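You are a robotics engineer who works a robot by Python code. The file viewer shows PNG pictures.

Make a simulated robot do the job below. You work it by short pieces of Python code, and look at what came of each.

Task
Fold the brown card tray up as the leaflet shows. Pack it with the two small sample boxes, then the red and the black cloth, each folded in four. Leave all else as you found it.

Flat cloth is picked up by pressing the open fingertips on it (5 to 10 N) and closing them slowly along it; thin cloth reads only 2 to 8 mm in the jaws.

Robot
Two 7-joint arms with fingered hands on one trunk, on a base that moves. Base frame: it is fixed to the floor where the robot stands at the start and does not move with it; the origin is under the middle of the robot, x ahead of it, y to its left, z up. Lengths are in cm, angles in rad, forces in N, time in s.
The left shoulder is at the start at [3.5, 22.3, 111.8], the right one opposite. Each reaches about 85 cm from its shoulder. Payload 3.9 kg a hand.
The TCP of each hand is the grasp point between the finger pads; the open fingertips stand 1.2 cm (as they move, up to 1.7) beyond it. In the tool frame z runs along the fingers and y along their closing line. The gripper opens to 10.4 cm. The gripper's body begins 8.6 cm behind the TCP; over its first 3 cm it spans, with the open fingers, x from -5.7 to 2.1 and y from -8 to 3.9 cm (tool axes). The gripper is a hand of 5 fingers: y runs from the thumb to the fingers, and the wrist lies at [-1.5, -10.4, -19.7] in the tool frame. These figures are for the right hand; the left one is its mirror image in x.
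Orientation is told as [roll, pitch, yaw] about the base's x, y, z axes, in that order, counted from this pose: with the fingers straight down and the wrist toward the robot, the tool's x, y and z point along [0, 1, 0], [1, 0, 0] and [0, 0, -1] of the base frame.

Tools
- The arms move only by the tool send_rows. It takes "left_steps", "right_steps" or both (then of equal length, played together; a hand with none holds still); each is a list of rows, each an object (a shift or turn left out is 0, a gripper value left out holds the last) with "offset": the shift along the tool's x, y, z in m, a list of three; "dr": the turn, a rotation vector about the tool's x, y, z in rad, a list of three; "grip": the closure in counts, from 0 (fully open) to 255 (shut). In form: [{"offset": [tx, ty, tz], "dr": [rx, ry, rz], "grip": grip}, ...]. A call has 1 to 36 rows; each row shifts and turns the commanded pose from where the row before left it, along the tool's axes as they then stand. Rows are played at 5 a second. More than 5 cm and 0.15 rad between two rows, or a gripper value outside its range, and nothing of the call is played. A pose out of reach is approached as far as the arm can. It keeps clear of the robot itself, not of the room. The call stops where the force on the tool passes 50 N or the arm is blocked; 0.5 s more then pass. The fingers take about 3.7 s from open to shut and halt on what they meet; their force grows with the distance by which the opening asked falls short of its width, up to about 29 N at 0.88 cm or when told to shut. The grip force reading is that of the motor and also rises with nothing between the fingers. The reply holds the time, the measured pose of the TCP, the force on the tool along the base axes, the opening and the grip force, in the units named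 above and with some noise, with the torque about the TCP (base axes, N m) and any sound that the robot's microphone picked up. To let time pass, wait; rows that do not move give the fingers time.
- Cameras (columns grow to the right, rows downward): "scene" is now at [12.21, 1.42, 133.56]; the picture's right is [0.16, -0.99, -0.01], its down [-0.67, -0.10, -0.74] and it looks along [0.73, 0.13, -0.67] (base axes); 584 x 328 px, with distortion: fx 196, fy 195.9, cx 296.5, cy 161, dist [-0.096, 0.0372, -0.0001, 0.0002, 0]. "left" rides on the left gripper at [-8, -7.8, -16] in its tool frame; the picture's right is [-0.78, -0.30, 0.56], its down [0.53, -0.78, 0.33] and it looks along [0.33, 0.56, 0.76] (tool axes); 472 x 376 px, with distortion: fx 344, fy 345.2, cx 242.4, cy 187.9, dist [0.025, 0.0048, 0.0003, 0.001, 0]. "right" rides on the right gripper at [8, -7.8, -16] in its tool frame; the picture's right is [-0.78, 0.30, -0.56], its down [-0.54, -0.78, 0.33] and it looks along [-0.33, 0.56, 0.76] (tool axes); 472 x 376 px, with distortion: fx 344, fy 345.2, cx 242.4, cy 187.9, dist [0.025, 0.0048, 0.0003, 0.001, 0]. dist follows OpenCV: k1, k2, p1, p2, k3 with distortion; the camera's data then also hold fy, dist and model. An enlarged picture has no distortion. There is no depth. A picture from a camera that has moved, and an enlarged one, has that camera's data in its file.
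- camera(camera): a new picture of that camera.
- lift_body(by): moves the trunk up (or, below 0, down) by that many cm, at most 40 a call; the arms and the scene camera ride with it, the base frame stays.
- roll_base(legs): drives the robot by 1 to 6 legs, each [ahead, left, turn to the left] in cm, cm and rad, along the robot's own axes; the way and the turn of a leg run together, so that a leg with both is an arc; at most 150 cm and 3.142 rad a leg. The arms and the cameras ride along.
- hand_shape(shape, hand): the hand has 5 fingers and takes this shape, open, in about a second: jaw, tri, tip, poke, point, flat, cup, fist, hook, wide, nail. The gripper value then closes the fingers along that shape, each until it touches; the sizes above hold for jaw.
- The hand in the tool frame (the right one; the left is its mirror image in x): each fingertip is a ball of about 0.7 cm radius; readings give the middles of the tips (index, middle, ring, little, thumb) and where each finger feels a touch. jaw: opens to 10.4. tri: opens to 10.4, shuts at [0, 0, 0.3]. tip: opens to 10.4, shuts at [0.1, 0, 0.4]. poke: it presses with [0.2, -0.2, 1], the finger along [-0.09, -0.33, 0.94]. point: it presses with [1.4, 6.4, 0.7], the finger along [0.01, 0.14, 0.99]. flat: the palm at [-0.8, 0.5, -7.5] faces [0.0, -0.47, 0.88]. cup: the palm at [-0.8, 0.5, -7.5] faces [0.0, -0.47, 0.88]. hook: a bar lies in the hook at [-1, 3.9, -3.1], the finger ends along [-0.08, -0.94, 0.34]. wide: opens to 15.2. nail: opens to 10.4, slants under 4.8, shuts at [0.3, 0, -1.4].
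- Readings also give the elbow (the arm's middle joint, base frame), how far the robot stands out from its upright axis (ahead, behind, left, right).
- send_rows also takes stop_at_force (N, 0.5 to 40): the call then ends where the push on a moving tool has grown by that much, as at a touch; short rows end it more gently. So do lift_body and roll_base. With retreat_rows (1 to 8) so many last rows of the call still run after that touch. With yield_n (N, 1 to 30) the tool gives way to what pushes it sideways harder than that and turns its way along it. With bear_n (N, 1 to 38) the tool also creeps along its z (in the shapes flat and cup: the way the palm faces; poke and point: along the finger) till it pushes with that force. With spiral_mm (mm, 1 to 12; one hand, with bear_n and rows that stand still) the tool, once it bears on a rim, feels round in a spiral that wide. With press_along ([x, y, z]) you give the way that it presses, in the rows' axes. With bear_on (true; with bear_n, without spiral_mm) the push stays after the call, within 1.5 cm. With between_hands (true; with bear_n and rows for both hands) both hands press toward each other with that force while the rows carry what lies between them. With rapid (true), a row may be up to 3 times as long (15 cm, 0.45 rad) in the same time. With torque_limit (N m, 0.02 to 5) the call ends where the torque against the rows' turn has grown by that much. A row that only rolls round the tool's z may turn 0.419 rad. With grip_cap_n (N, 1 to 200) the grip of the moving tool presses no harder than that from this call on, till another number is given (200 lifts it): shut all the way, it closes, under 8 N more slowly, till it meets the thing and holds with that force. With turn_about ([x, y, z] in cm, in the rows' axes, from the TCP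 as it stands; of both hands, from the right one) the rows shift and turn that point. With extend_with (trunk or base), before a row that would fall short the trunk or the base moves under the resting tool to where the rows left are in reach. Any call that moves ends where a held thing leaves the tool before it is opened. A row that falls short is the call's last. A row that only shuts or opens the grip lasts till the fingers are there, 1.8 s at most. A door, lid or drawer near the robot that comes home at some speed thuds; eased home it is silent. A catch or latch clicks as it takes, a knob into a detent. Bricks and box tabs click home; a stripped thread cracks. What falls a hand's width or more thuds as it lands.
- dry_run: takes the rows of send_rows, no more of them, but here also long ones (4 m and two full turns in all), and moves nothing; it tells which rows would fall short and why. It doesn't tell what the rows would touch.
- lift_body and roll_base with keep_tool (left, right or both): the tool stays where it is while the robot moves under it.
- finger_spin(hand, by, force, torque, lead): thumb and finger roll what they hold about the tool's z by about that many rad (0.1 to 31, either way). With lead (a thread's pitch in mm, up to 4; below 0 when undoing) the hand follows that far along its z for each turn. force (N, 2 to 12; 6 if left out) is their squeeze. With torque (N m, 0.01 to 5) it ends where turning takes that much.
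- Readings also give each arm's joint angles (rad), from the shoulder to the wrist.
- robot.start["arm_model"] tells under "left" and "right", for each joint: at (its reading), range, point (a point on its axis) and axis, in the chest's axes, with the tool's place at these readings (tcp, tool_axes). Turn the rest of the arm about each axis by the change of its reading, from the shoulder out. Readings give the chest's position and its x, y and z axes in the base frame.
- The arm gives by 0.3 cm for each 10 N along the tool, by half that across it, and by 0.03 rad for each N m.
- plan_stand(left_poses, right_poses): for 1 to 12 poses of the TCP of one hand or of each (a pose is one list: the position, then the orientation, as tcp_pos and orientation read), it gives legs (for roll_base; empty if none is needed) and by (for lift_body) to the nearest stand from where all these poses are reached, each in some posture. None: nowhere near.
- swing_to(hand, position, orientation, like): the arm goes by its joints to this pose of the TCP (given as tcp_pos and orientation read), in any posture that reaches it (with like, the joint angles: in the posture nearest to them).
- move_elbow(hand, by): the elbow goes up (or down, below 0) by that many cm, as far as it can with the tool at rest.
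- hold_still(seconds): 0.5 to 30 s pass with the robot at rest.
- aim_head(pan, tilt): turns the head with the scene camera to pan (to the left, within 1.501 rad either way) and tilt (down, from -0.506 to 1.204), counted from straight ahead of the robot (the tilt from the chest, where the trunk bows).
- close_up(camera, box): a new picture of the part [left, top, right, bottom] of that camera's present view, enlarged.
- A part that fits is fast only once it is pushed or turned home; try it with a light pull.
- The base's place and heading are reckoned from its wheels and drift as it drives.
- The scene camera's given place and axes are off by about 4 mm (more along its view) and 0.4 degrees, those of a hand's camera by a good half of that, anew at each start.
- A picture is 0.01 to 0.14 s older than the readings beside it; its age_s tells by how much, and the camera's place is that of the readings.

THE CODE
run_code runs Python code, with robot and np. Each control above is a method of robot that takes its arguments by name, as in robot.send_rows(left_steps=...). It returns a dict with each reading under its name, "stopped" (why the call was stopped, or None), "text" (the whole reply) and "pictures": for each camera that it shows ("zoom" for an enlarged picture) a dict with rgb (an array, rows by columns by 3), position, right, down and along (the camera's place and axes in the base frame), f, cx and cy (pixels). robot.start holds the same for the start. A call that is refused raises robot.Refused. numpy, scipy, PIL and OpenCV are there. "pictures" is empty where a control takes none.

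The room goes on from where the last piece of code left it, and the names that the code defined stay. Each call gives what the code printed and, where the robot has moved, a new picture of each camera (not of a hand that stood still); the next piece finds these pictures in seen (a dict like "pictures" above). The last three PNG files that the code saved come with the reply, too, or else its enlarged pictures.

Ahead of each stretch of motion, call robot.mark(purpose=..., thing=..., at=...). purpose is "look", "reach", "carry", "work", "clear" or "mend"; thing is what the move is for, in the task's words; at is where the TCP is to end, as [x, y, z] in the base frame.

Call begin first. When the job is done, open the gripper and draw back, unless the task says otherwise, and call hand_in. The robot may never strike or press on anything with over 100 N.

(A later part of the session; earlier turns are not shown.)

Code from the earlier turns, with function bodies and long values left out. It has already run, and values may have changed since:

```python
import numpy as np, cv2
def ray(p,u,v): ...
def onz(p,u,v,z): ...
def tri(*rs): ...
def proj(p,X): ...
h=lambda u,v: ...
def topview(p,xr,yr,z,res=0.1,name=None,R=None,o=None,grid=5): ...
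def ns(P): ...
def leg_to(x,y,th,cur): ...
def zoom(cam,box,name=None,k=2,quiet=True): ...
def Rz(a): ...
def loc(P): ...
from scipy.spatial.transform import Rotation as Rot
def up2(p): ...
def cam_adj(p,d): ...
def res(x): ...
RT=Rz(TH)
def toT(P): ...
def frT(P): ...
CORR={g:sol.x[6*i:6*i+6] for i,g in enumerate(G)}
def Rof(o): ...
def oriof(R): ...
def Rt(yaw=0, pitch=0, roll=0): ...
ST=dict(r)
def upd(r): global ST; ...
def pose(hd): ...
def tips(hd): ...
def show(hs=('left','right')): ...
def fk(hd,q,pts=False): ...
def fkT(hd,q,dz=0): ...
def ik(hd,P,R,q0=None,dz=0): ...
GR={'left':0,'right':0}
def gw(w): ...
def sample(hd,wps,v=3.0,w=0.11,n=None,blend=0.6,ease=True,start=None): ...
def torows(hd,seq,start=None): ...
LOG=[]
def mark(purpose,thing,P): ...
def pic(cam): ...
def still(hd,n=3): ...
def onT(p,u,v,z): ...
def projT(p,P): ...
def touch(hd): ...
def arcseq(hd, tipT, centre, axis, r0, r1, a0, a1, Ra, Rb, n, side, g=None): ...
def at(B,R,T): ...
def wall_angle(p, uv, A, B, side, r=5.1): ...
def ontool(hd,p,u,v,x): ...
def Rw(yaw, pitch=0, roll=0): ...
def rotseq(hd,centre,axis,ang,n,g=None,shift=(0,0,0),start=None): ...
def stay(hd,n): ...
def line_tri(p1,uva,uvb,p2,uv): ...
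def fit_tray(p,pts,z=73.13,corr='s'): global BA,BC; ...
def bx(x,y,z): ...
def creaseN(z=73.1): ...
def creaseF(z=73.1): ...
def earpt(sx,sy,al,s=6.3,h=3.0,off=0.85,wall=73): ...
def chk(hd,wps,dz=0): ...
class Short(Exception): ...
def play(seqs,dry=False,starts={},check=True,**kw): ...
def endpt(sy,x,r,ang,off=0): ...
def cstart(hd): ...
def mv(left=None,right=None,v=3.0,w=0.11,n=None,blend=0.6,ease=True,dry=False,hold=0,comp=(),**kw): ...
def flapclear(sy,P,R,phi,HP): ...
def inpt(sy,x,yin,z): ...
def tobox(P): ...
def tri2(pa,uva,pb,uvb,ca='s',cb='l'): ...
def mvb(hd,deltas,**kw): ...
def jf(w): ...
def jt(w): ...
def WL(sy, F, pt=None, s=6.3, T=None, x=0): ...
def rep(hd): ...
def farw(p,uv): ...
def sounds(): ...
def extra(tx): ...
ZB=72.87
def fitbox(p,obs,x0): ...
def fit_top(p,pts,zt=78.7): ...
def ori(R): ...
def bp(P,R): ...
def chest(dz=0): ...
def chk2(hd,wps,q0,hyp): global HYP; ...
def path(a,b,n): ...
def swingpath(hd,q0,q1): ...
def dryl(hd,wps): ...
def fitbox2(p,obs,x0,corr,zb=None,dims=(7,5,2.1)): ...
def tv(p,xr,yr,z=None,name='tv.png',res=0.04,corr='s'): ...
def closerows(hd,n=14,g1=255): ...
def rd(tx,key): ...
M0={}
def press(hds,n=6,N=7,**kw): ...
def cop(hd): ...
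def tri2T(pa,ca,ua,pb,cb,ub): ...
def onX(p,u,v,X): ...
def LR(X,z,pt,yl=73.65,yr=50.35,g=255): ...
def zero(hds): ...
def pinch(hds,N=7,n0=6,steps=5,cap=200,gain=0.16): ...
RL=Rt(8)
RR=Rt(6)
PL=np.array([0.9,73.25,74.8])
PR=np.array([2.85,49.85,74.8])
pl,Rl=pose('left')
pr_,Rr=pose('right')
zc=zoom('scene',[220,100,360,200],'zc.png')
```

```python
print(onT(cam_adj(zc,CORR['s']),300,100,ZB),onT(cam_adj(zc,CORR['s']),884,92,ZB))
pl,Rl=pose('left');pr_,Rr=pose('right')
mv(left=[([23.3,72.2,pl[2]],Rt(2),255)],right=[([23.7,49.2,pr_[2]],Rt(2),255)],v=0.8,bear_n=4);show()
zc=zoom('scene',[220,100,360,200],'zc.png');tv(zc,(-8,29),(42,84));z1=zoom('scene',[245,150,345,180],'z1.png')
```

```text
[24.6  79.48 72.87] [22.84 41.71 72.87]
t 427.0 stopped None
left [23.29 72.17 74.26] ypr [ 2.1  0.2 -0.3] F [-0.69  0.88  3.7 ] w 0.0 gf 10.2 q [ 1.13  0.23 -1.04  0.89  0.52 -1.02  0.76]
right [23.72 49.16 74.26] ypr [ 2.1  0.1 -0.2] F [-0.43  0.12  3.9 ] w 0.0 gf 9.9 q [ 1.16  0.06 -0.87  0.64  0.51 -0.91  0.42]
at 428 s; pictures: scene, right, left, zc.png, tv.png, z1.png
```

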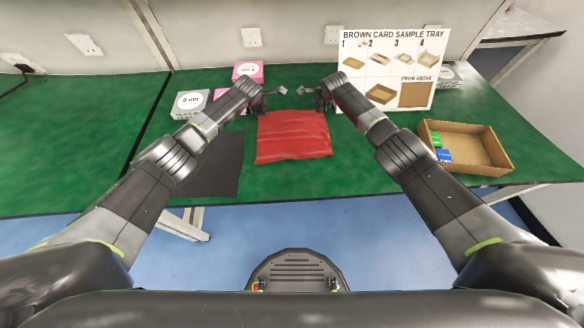

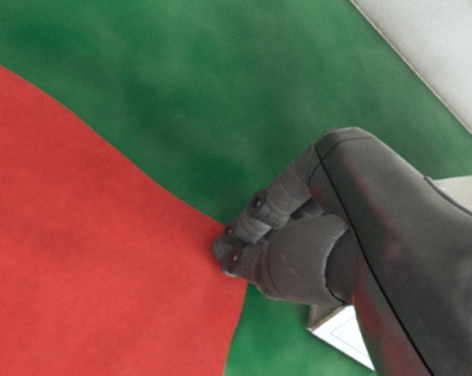

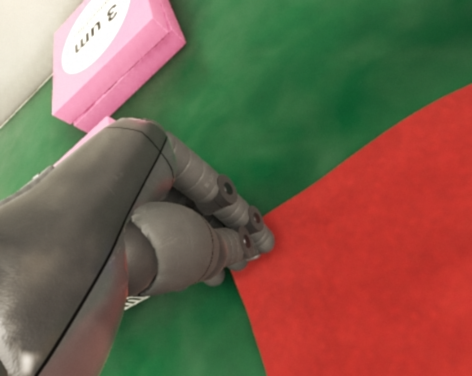

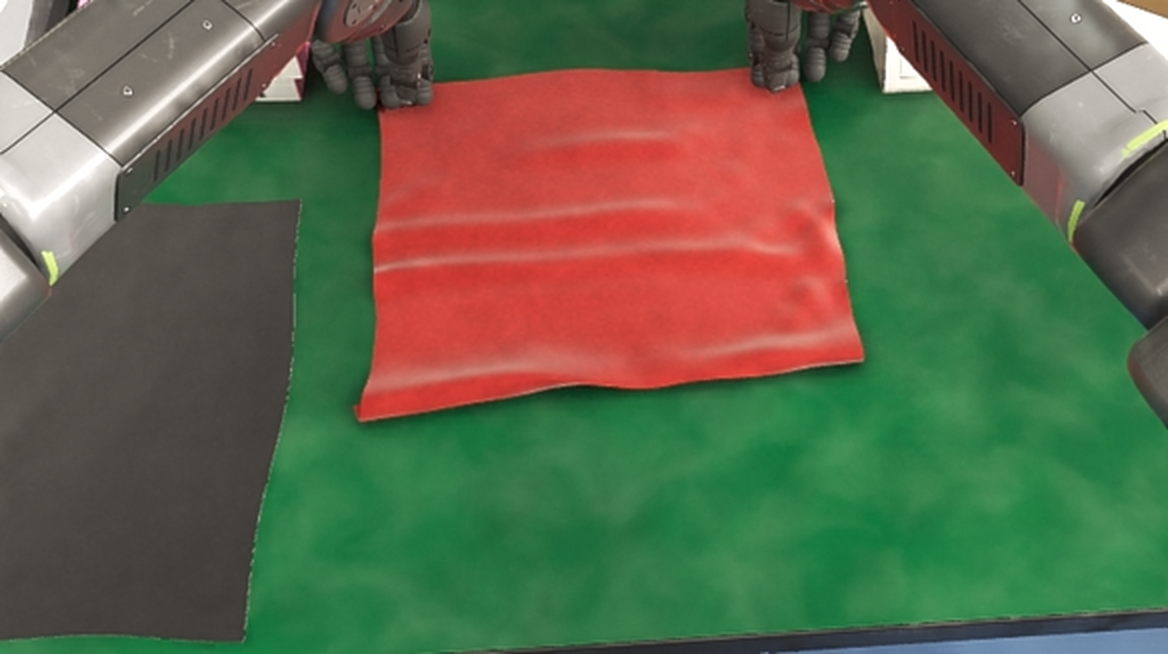

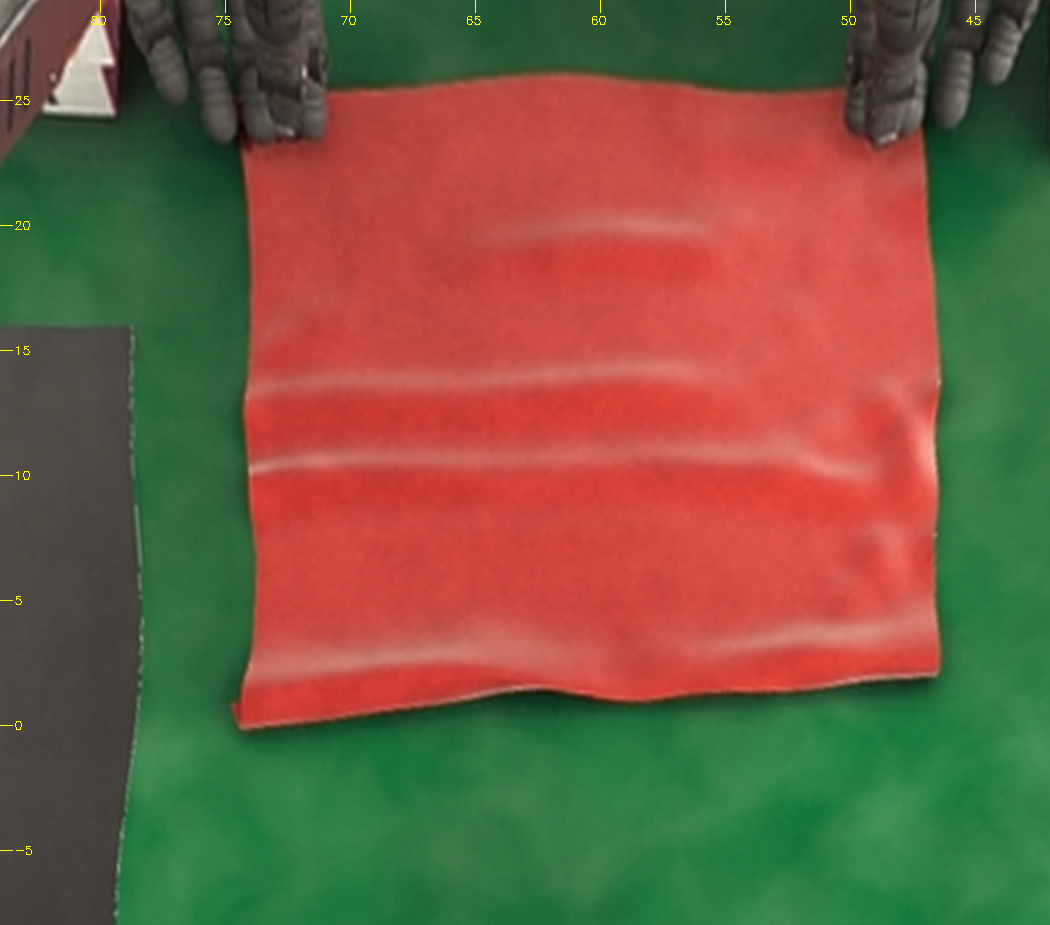

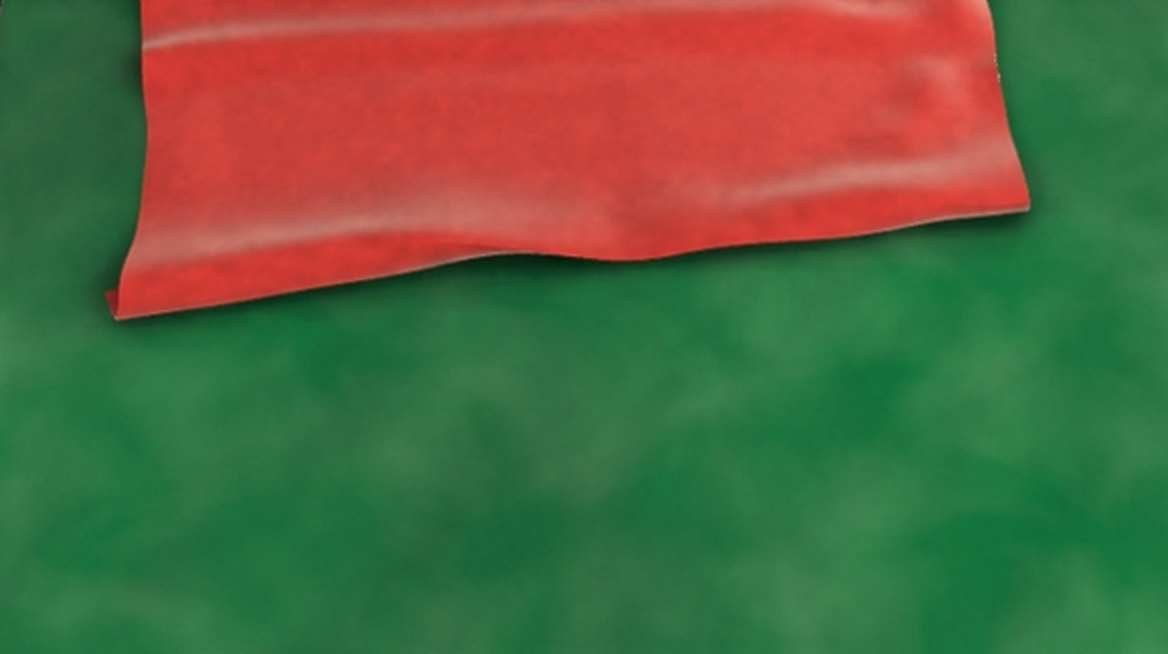

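```python
pl,Rl=pose('left');pr_,Rr=pose('right')
RL=Rt(-4);RR=Rt(4);PL=np.array([11.4,71.6,74.9]);PR=np.array([12.0,49.0,74.9])
mark('mend','red cloth',PR)
play({'left':[(pl,Rl,gw(0.8))],'right':[(pr_,Rr,gw(0.8))]},grip_cap_n=200)
mv(left=[(pl+[-0.3,0,2],Rl,gw(1.5)),([17,71.8,77.3],RL,gw(5)),(PL+[0.3,0,2],RL,gw(8.6)),(PL,RL,None)],right=[(pr_+[-0.3,0,2],Rr,gw(1.5)),([17.5,49.1,77.3],RR,gw(5)),(PR+[0.3,0,2],RR,gw(8.6)),(PR,RR,None)],v=1.3,blend=0.6,hold=1)
zero(['left','right']);press(['left','right'],7,6);show()
zc=zoom('scene',[220,100,360,200],'zc.png')
```

```text
left F [-0.9  0.4  7.1] centre of push (tool x,y) [1.  2.2]
right F [-0.1  0.1  5.2] centre of push (tool x,y) [-1.2  1.2]
t 437.3 stopped None
left [11.43 71.67 74.19] ypr [-4.  -0.8  0.4] F [-1.18  0.78  6.5 ] w 8.65 gf 0.1 q [ 0.92  0.49 -1.07  1.55  0.41 -1.23  0.94]
right [12.   49.05 74.19] ypr [ 3.8 -0.7  0.1] F [0.05 0.36 5.8 ] w 8.76 gf 0.0 q [ 0.86  0.36 -0.89  1.44  0.39 -1.2   0.67]
at 437 s; pictures: scene, right, left, zc.png
```

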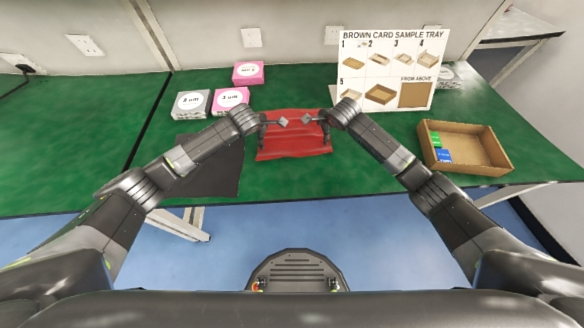

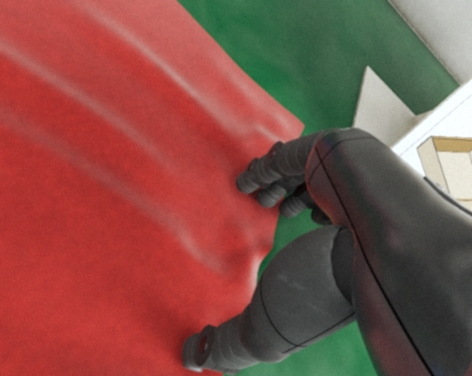

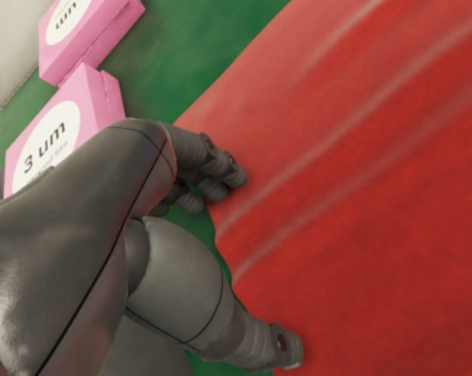

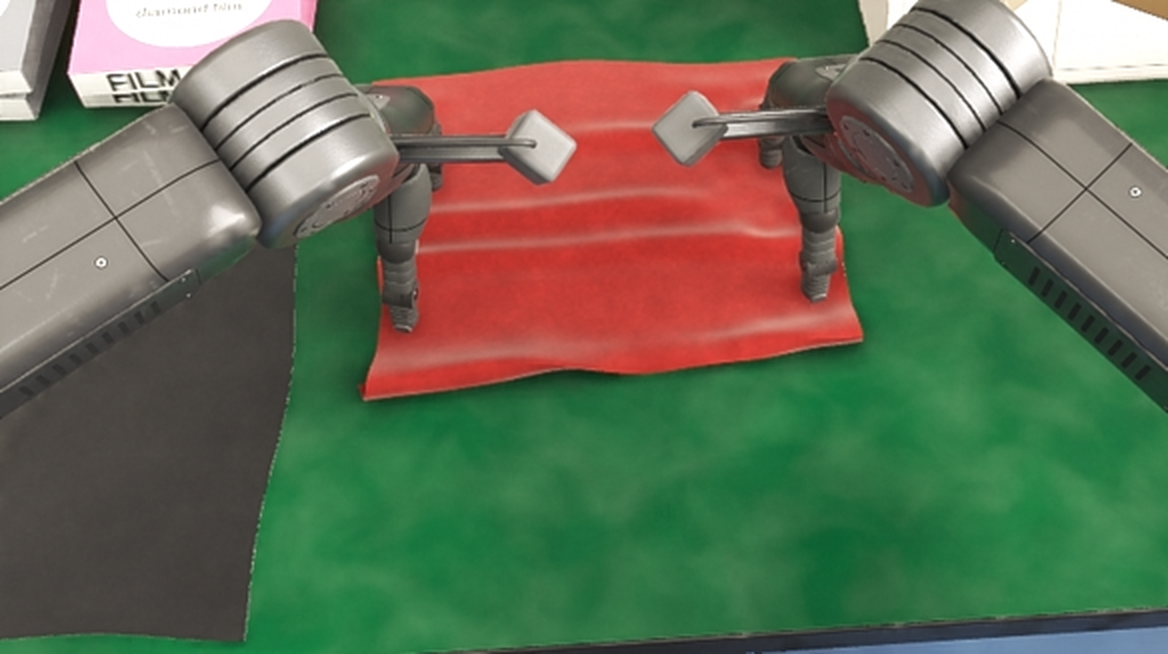

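```python
tv(zc,(-8,29),(42,84));pc=cam_adj(zc,CORR['s'])
print('NL fold',onT(pc,366,401,73.7),'NL corner',onT(pc,361,384,73.0),'NR fold',onT(pc,862,340,73.7),'FL',onT(pc,385,80,73.05),'FR',onT(pc,790,60,73.05))
print(tips('left')[[0,1,4]].round(1),tips('right')[[0,1,4]].round(1))
tv(seen['right'],(2,29),(42,66),z=73.2,name='tr.png',res=0.03,corr='r');
```

```text
NL fold [ 0.71 73.99 73.7 ] NL corner [ 2.3  74.46 73.  ] NR fold [ 2.97 46.49 73.7 ] FL [25.99 74.09 73.05] FR [26.1  47.42 73.05]
[[16.3 70.7 73.9]
 [16.5 72.4 73.8]
 [ 6.3 72.  73.8]] [[17.  50.  73.8]
 [17.  48.3 73.8]
 [ 6.9 48.7 73.9]]
at 437 s; pictures: tv.png, tr.png
```

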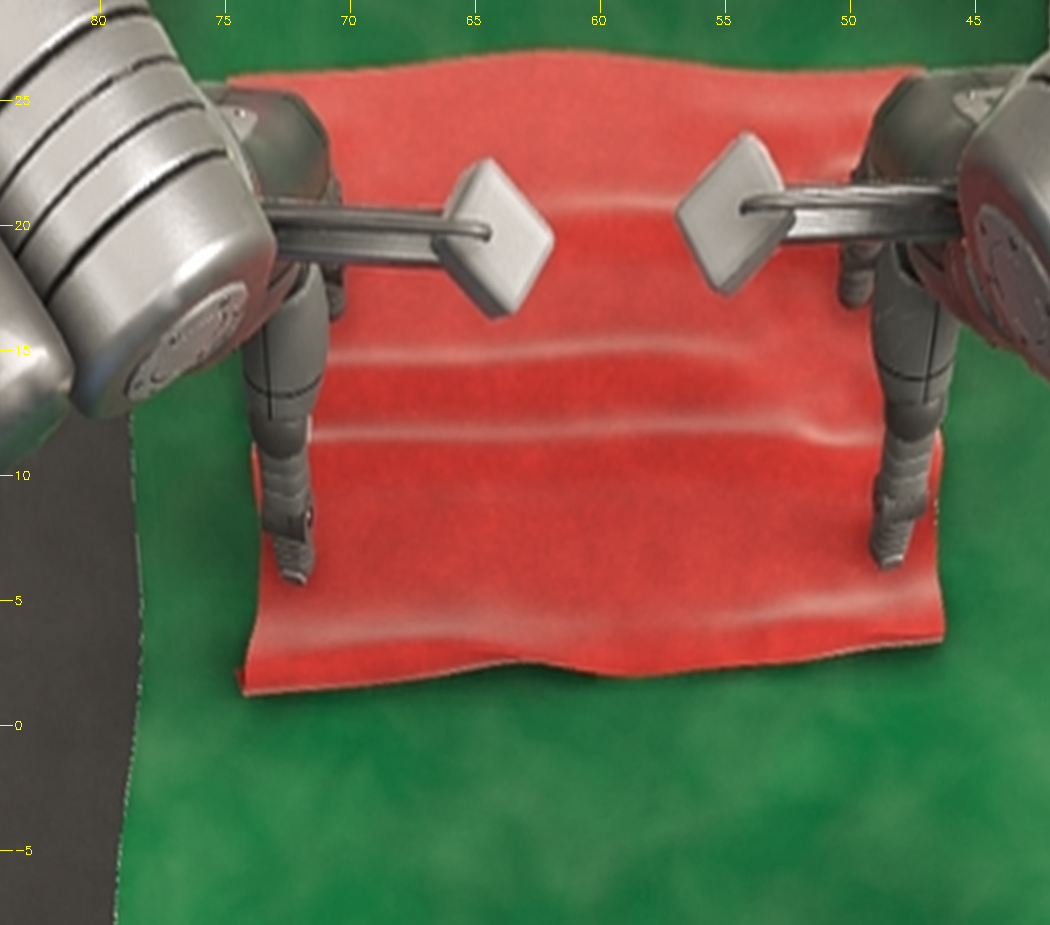

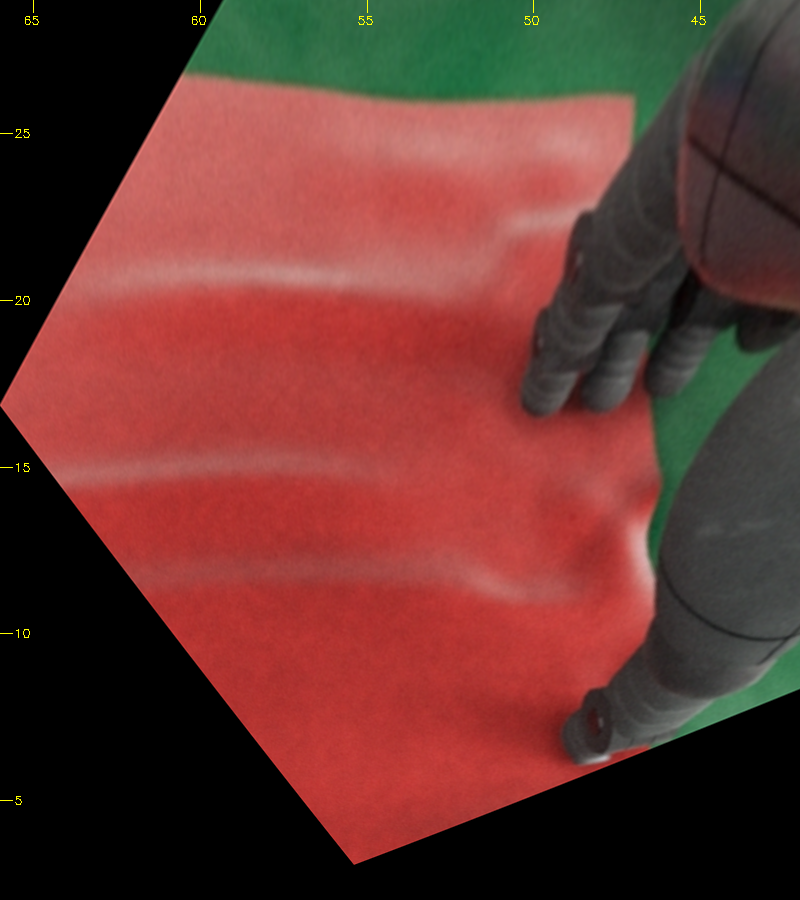

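```python
pl,Rl=pose('left');pr_,Rr=pose('right')
RL=Rt(-4,-0.9);RR=Rt(4,-0.8)
mv(left=[(pl+[0.1,0,0.55],RL,None),(pl+[1.0,-0.2,0.45],RL,None)],right=[(pr_+[0.1,0,0.55],RR,None),(pr_+[1.3,0.1,0.45],RR,None)],v=0.7,ease=False,blend=0.2,comp=['left','right'],hold=1)
zero(['left','right']);press(['left','right'],6,6)
mark('work','red cloth',pose('right')[0])
g1=gw(3.6)
r=upd(robot.send_rows(left_steps=closerows('left',4,g1)[:-2],right_steps=closerows('right',4,g1)[:-2],bear_n=6));LOG.append(r['text']);GR['left']=GR['right']=g1
show();print(ST['left_fingertips'],ST['right_fingertips'])
zc=zoom('scene',[220,100,360,200],'zc.png');zoom('left',[130,130,380,330],'zl.png');zoom('right',[100,130,350,330],'zr.png')
```

```text
left F [-1.2  0.6  7.4] centre of push (tool x,y) [0.8 2.7]
right F [ 0.2 -0.3  6. ] centre of push (tool x,y) [-1.   0.5]
t 443.8 stopped None
left [12.47 71.5  74.11] ypr [-4.4 -0.6 -0.2] F [0.75 0.54 7.5 ] w 1.76 gf 1.2 q [ 0.94  0.48 -1.06  1.51  0.44 -1.2   0.91]
right [13.23 49.2  74.04] ypr [ 4.3 -0.3  0.1] F [0.62 0.39 3.  ] w 2.46 gf 5.2 q [ 0.88  0.33 -0.88  1.37  0.41 -1.17  0.63]
  > left_touch: [-, -, -, -, [-0.38, -1.46, 1.07]]
[[-0.52, 0.97, 0.32], [1.1, 1.31, 0.26], [2.84, 0.94, 0.03], [4.14, 1.16, -1.22], [-0.11, -1.31, 0.12]] [[0.58, 1.05, 0.12], [-1.06, 1.72, 0.23], [-2.81, 1.62, 0.04], [-4.2, 1.77, -1.18], [0.24, -0.71, -0.13]]
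at 444 s; pictures: scene, right, left, zc.png, zl.png, zr.png
```

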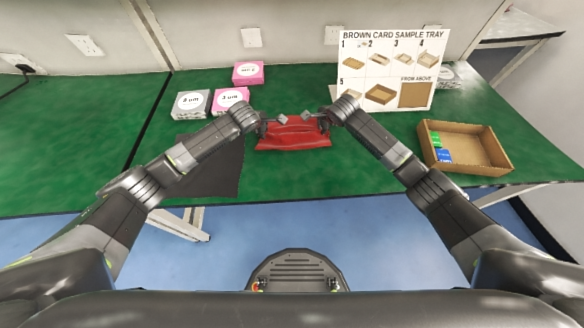

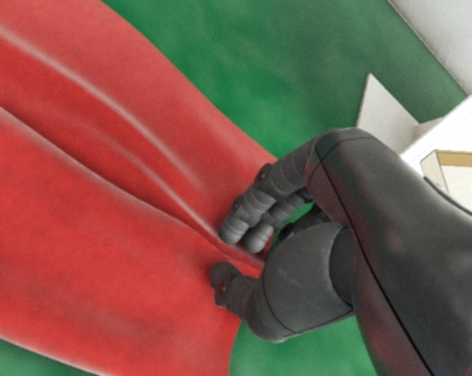

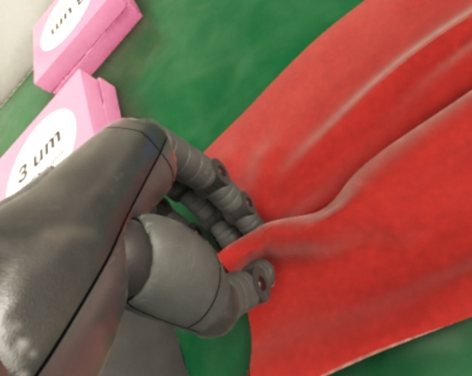

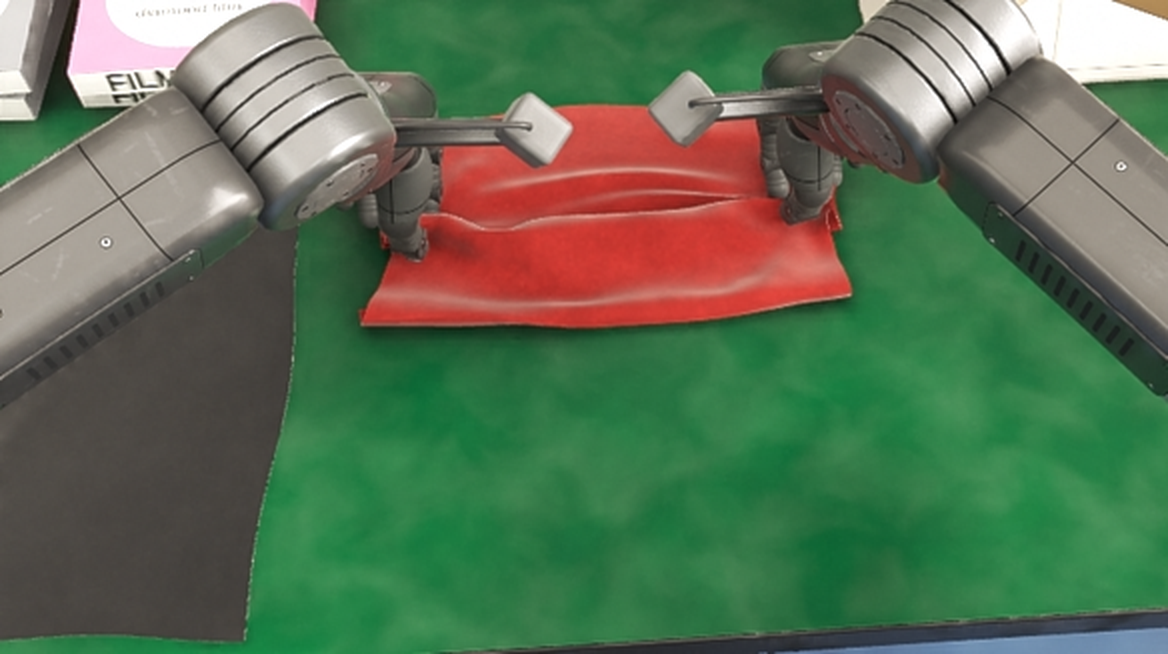

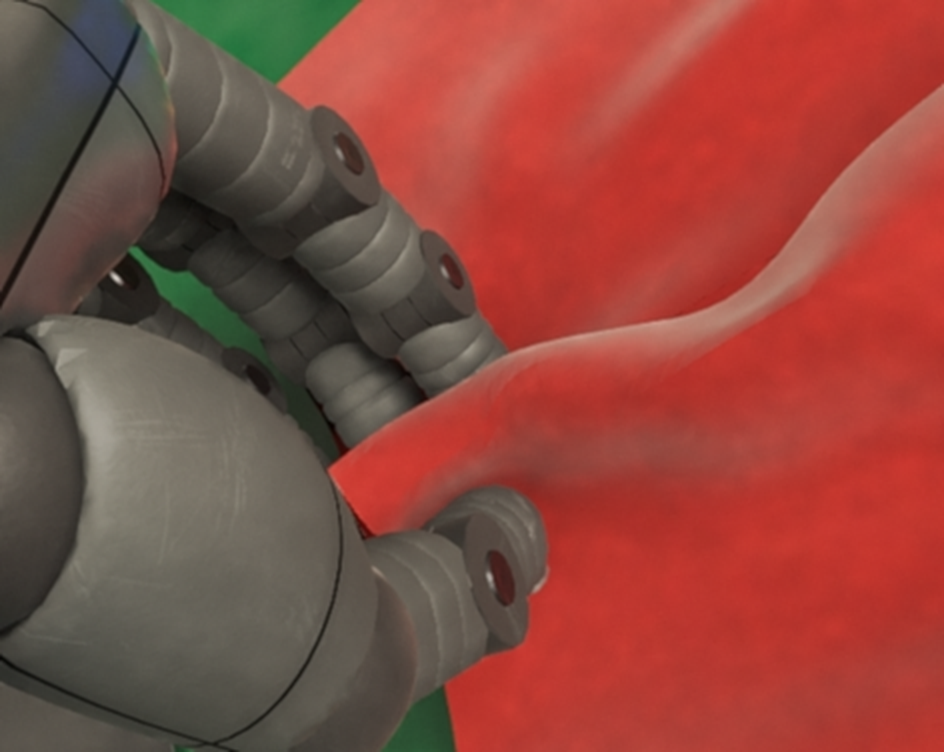

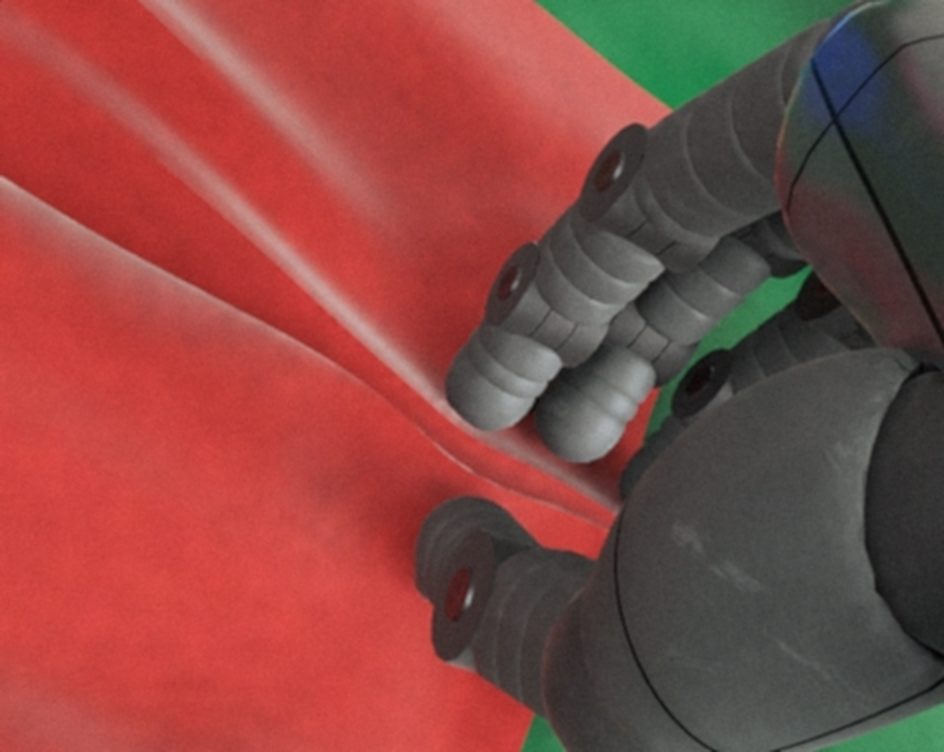

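```python
pl,Rl=pose('left');pr_,Rr=pose('right')
rr=torows('right',[(pr_,Rt(4.3,-3,0),g1),(pr_,Rt(4.3,-6,0),g1)])+still('right',2)
r=upd(robot.send_rows(left_steps=still('left',4),right_steps=rr,bear_n=8));LOG.append(r['text']);show();cop('right');print(np.array(ST['right_fingertips'])[[0,1,4]].tolist())
GR['left']=GR['right']=255
r=upd(robot.send_rows(left_steps=still('left',2),right_steps=still('right',2),bear_n=8,grip_cap_n=15));LOG.append(r['text']);show()
for hd in['left','right']: print(hd,np.array(ST[hd+'_fingertips'])[[0,1,4]].tolist())
zc=zoom('scene',[220,100,360,200],'zc.png');zoom('left',[130,130,380,330],'zl.png');zoom('right',[100,130,350,330],'zr.png')
```

```text
t 445.6 stopped None
left [12.39 71.5  74.15] ypr [-4.4 -0.6 -0.2] F [0.24 0.72 7.8 ] w 1.78 gf 0.5 q [ 0.94  0.48 -1.06  1.5   0.44 -1.2   0.9 ]
right [13.26 49.24 74.37] ypr [ 4.3 -5.8  0.1] F [-0.38  0.47  8.8 ] w 1.8 gf 0.3 q [ 0.84  0.36 -0.88  1.44  0.32 -1.11  0.68]
  > left_touch: [-, -, -, -, [-0.42, -1.82, 1.1]]
right F [-0.5  0.   8.3] centre of push [ 0.4 -2. ]
[[0.64, 1.33, 0.35], [-1.08, 1.48, 0.39], [-0.03, -1.43, 0.18]]
t 446.7 stopped None
left [12.41 71.43 74.12] ypr [-4.4 -0.6 -0.3] F [-0.23  0.34  8.9 ] w 1.01 gf 14.6 q [ 0.94  0.47 -1.06  1.5   0.44 -1.2   0.91]
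right [13.25 49.19 74.13] ypr [ 4.3 -6.   0.1] F [-0.02  0.28  5.7 ] w 0.97 gf 14.9 q [ 0.83  0.36 -0.88  1.44  0.32 -1.1   0.69]
left [[-0.45, 0.84, 0.33], [1.13, 0.91, 0.24], [-0.1, -0.59, 0.01]]
right [[0.55, 0.81, 0.34], [-1.08, 0.84, 0.24], [0.16, -0.68, 0.02]]
at 448 s; pictures: scene, right, left, zc.png, zl.png, zr.png
```

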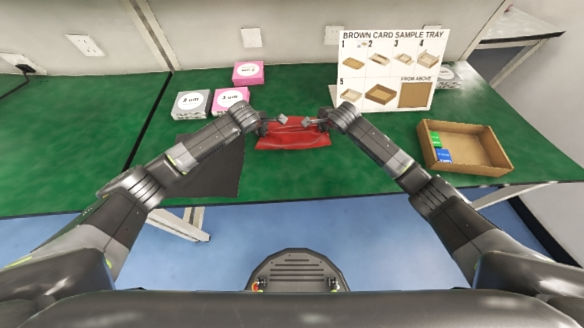

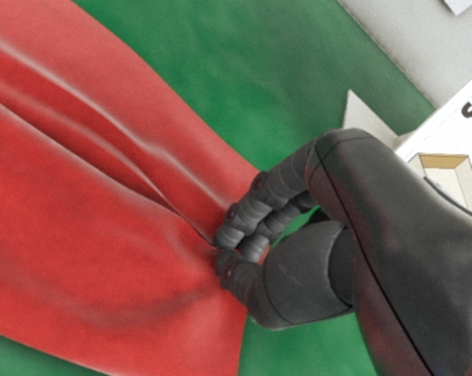

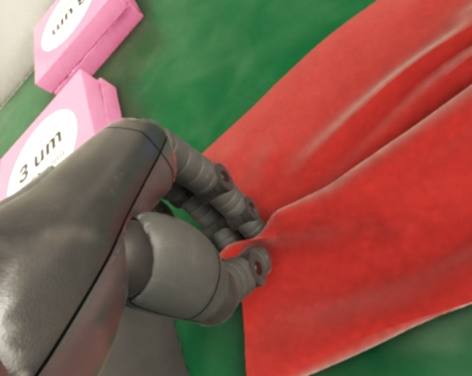

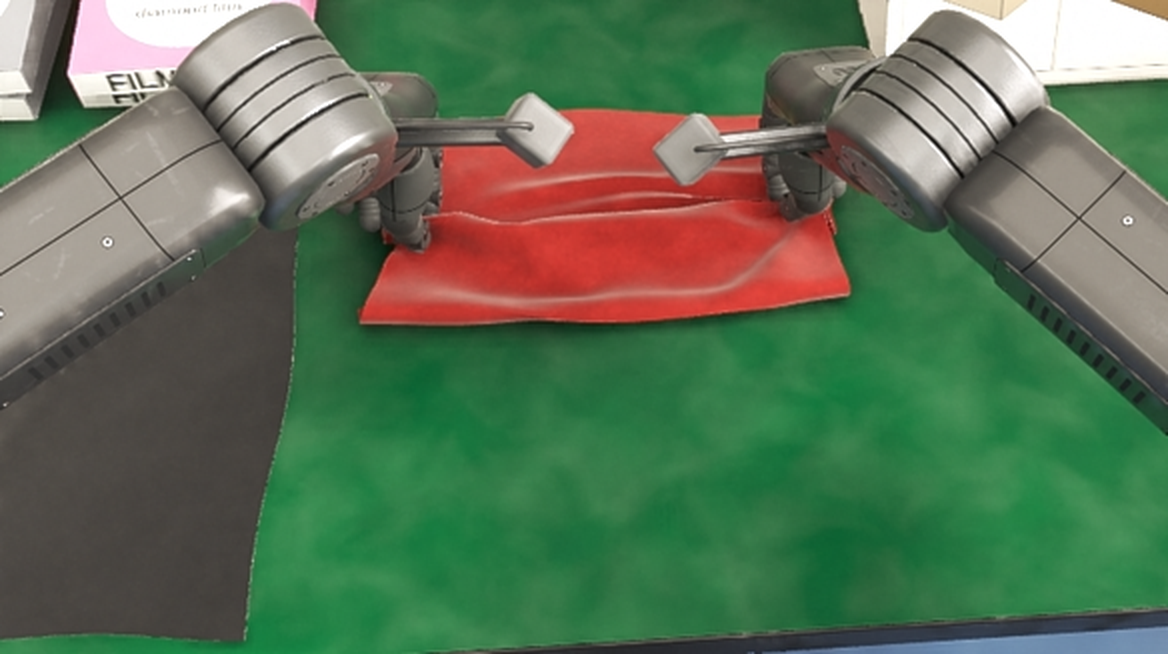

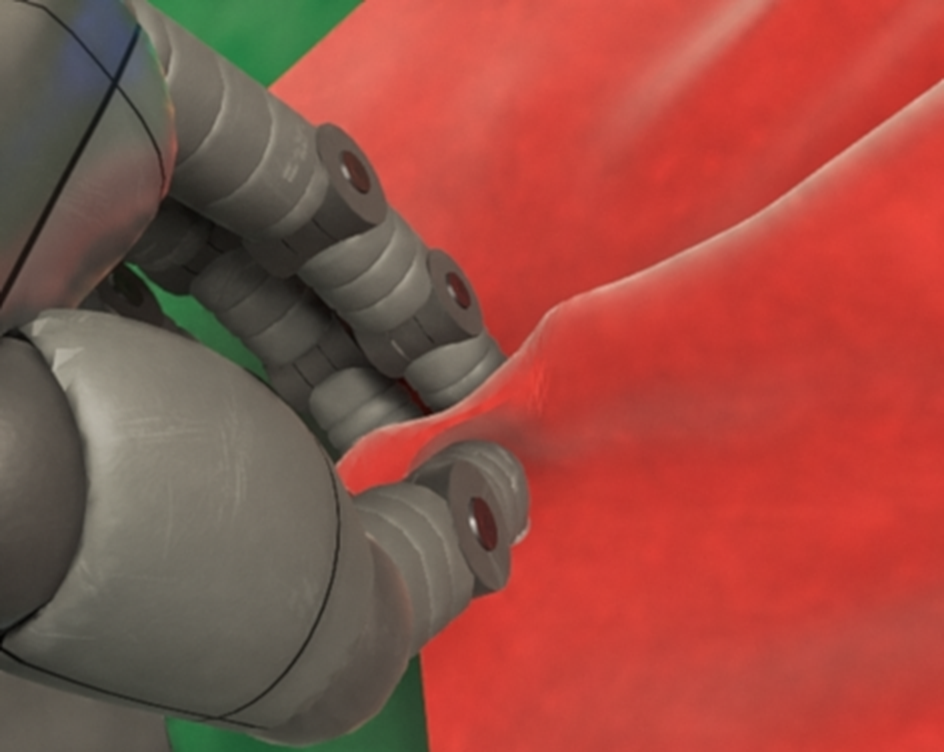

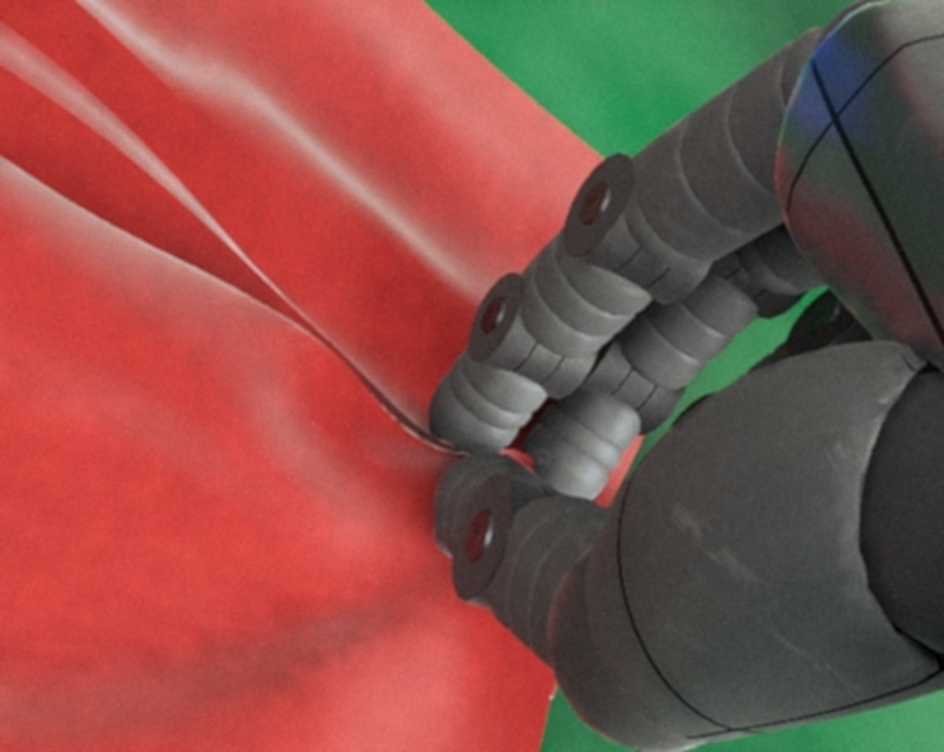

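```python
pl,Rl=pose('left');pr_,Rr=pose('right')
mark('work','red cloth',[12.8,49.1,88.5])
mv(left=[([12.6,71.5,79],Rl,255),([12.8,71.6,88.5],Rl,255)],right=[([13.1,49.2,79],Rt(4,-3),255),([12.8,49.1,88.5],Rt(4,0),255)],v=1.1,comp=['left','right']);show()
for hd in['left','right']: print(hd,np.array(ST[hd+'_fingertips'])[[0,1,4]].tolist())
zc=zoom('scene',[225,92,355,165],'zc.png');zl=zoom('left',[180,160,430,360],'zl.png');zr=zoom('right',[50,160,300,360],'zr.png')
```

```text
t 451.2 stopped None
left [12.79 71.72 88.41] ypr [-4.4 -0.2 -0.1] F [-0.22  0.2  -0.3 ] w 0.24 gf 15.2 q [ 1.15  0.5  -0.96  1.66  0.62 -1.51  0.85]
right [12.83 49.12 88.52] ypr [ 3.9 -0.3 -0.1] F [0.39 0.59 0.4 ] w 0.0 gf 14.4 q [ 1.07  0.34 -0.78  1.56  0.53 -1.52  0.61]
left [[-0.61, 0.68, 0.3], [1.13, 0.56, 0.3], [-0.13, -0.54, 0.08]]
right [[0.68, 0.57, 0.53], [-1.08, 0.42, 0.4], [0.05, -0.48, 0.2]]
at 451 s; pictures: scene, right, left, zc.png, zl.png, zr.png
```

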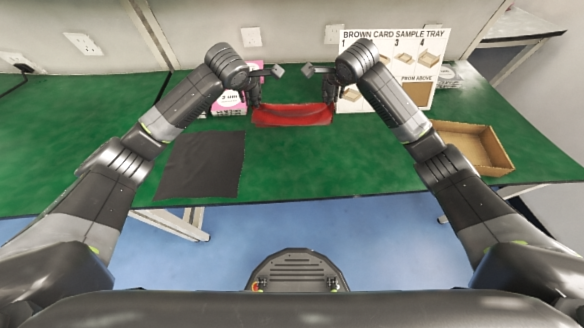

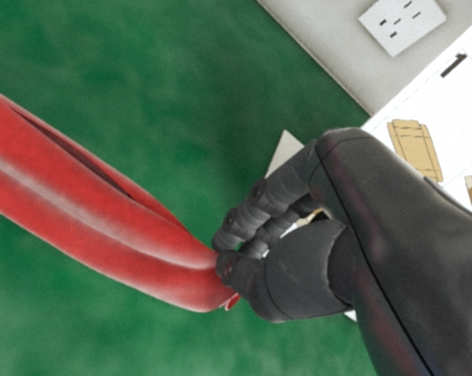

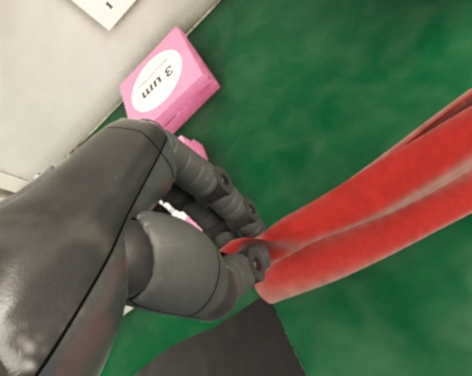

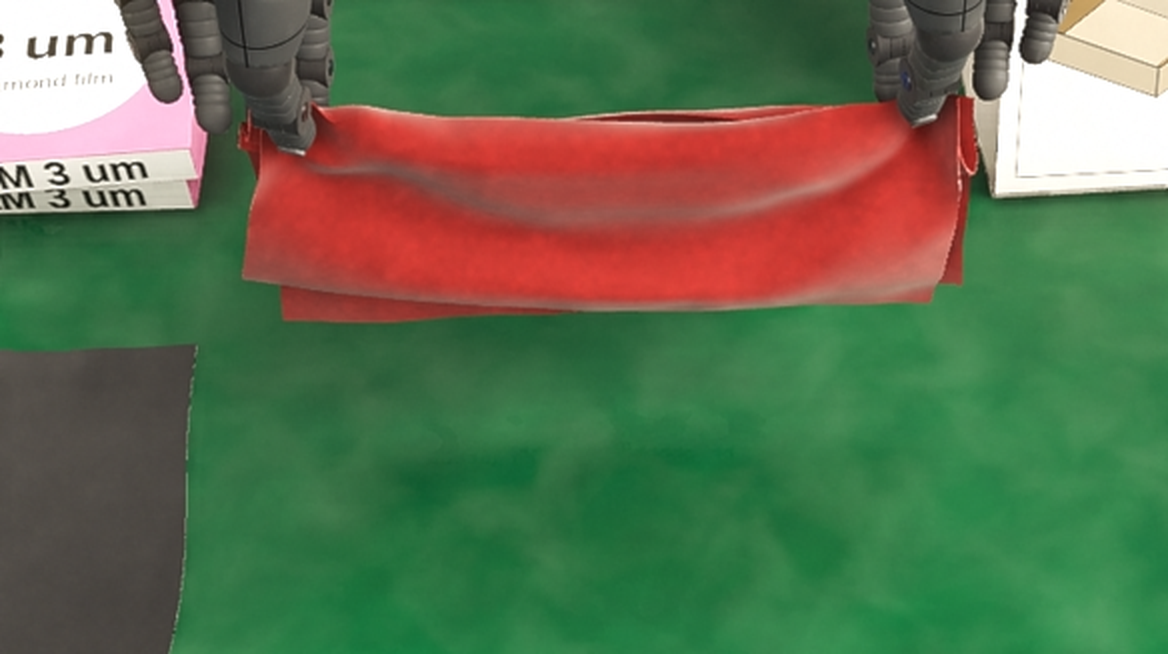

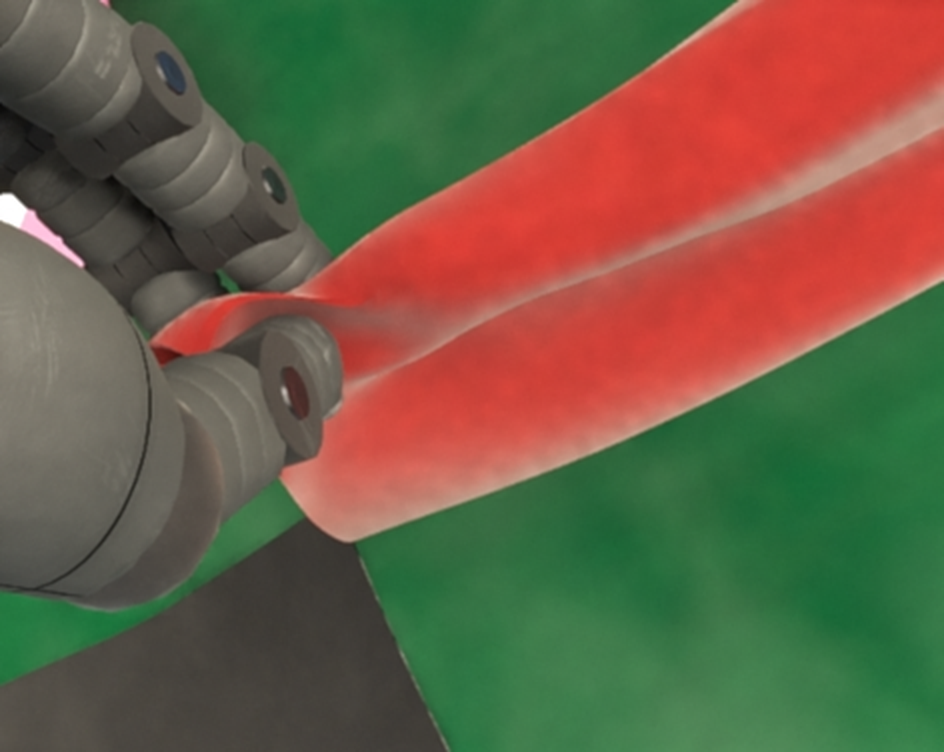

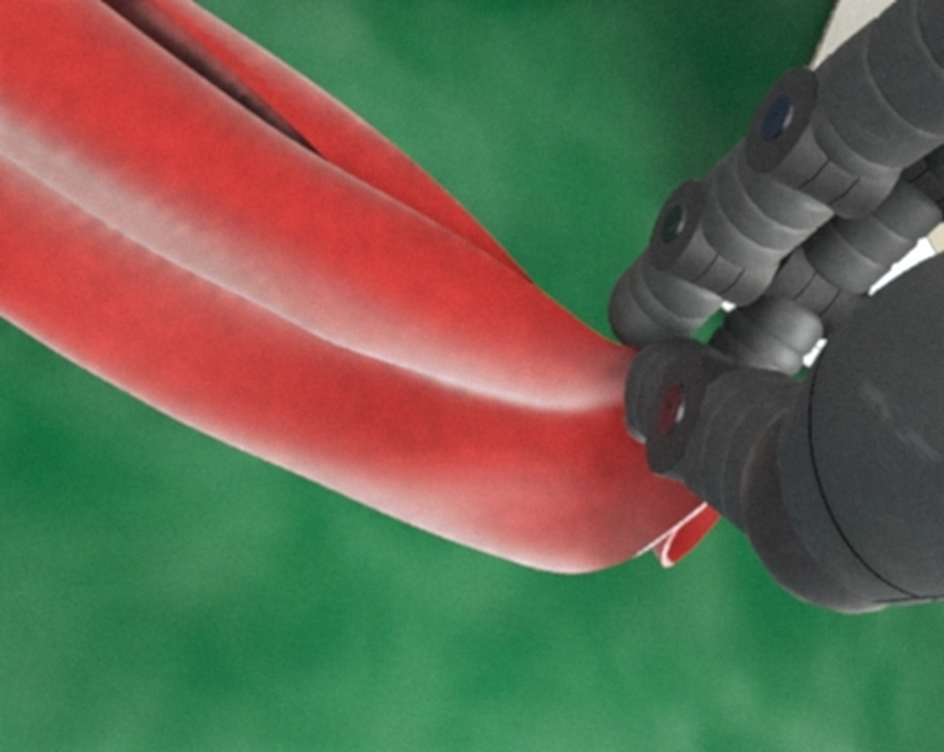

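```python
pc=cam_adj(zc,CORR['s'])
for n,uv in dict(NL=(243,278),FL=(283,321),NR=(931,301),FR=(962,284)).items(): print(n,[onX(pc,*uv,X).round(1).tolist() for X in(9.5,11.5,13.5)])
print(tri2T(zc,'s',(243,278),zl,'l',(340,540)),tri2T(zc,'s',(931,301),zr,'r',(590,572)))
hyp=(-56,60.5,-3.7,112.2)
for yw in(0,15):
  print('yaw',yw)
  chk2('right',[([-18,49,80],Rt(4,-10)),([-7.5,49,75.5],Rt(4,0)),([-17,48.5,71],Rt(yw,-50)),([-14.6,48.5,73.6],Rt(yw,-50)),([0,48.5,88],Rt(yw,-30)),([12,48.5,104],Rt(yw,-40)),([-2,48.5,89],Rt(yw,-20)),([12,48.5,75.5],Rt(yw,12))],ST['right_joint angles'],hyp)
zoom('scene',[250,185,330,230],'z1.png')
```

```text
NL [[9.5, 74.1, 83.8], [11.5, 74.7, 81.7], [13.5, 75.2, 79.6]]
FL [[9.5, 73.1, 81.3], [11.5, 73.6, 79.1], [13.5, 74.1, 77.0]]
NR [[9.5, 47.8, 80.7], [11.5, 47.2, 78.4], [13.5, 46.6, 76.2]]
FR [[9.5, 46.8, 81.5], [11.5, 46.1, 79.4], [13.5, 45.4, 77.2]]
(array([11.95, 74.95, 81.39]), 0.23) (array([11.65, 46.22, 79.2 ]), 1.25)
yaw 0
r [-18  49  80] [ 0.51  0.58 -0.97  2.36  0.02 -1.58  0.98] 0.01 elb [-43.  21.  87.]
r [-7.5 49.  75.5] [ 0.69  0.44 -0.89  1.87  0.29 -1.43  0.81] 0.0 elb [-37.  24.  88.]
r [-17.   48.5  71. ] [ 0.41  0.64 -1.49  1.89 -1.21 -1.32  1.85] 0.0 elb [-46.  19.  86.]
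r [-14.6  48.5  73.6] [ 0.46  0.65 -1.46  1.94 -1.13 -1.3   1.78] 0.0 elb [-45.  19.  87.]
r [ 0.  48.5 88. ] [ 1.01  0.59 -1.2   1.97 -0.01 -1.29  1.24] 0.0 elb [-32.  20.  96.]
r [ 12.   48.5 104. ] [ 1.33  0.44 -1.1   1.63  0.15 -1.14  1.08] 0.0 elb [-26.  24. 103.]
r [-2.  48.5 89. ] [ 1.11  0.59 -1.19  2.    0.26 -1.41  1.18] 0.0 elb [-31.  20.  98.]
r [12.  48.5 75.5] [ 1.28 -0.03 -0.95  0.45  0.7  -1.07  0.38] 0.0 elb [-23.  39. 101.]
yaw 15
r [-18  49  80] [ 0.51  0.58 -0.97  2.36  0.02 -1.58  0.98] 0.01 elb [-43.  21.  87.]
r [-7.5 49.  75.5] [ 0.69  0.44 -0.89  1.87  0.29 -1.43  0.81] 0.0 elb [-37.  24.  88.]
r [-17.   48.5  71. ] [ 0.46  0.79 -1.52  1.9  -1.3  -1.05  2.01] 0.0 elb [-46.  16.  89.]
r [-14.6  48.5  73.6] [ 0.52  0.8  -1.49  1.95 -1.2  -1.01  1.94] 0.0 elb [-45.  15.  90.]
r [ 0.  48.5 88. ] [ 1.27  0.76 -1.5   1.97  0.12 -0.92  1.34] 0.0 elb [-32.  15. 103.]
r [ 12.   48.5 104. ] [ 1.57  0.62 -1.43  1.61  0.39 -0.73  1.16] 0.0 elb [-27.  19. 110.]
r [-2.  48.5 89. ] [ 1.44  0.75 -1.57  2.    0.44 -1.    1.24] 0.0 elb [-31.  16. 106.]
r [12.  48.5 75.5] [ 1.34 -0.02 -1.17  0.36  1.07 -0.98  0.04] 0.0 elb [-22.  39. 103.]
at 451 s; pictures: z1.png
```

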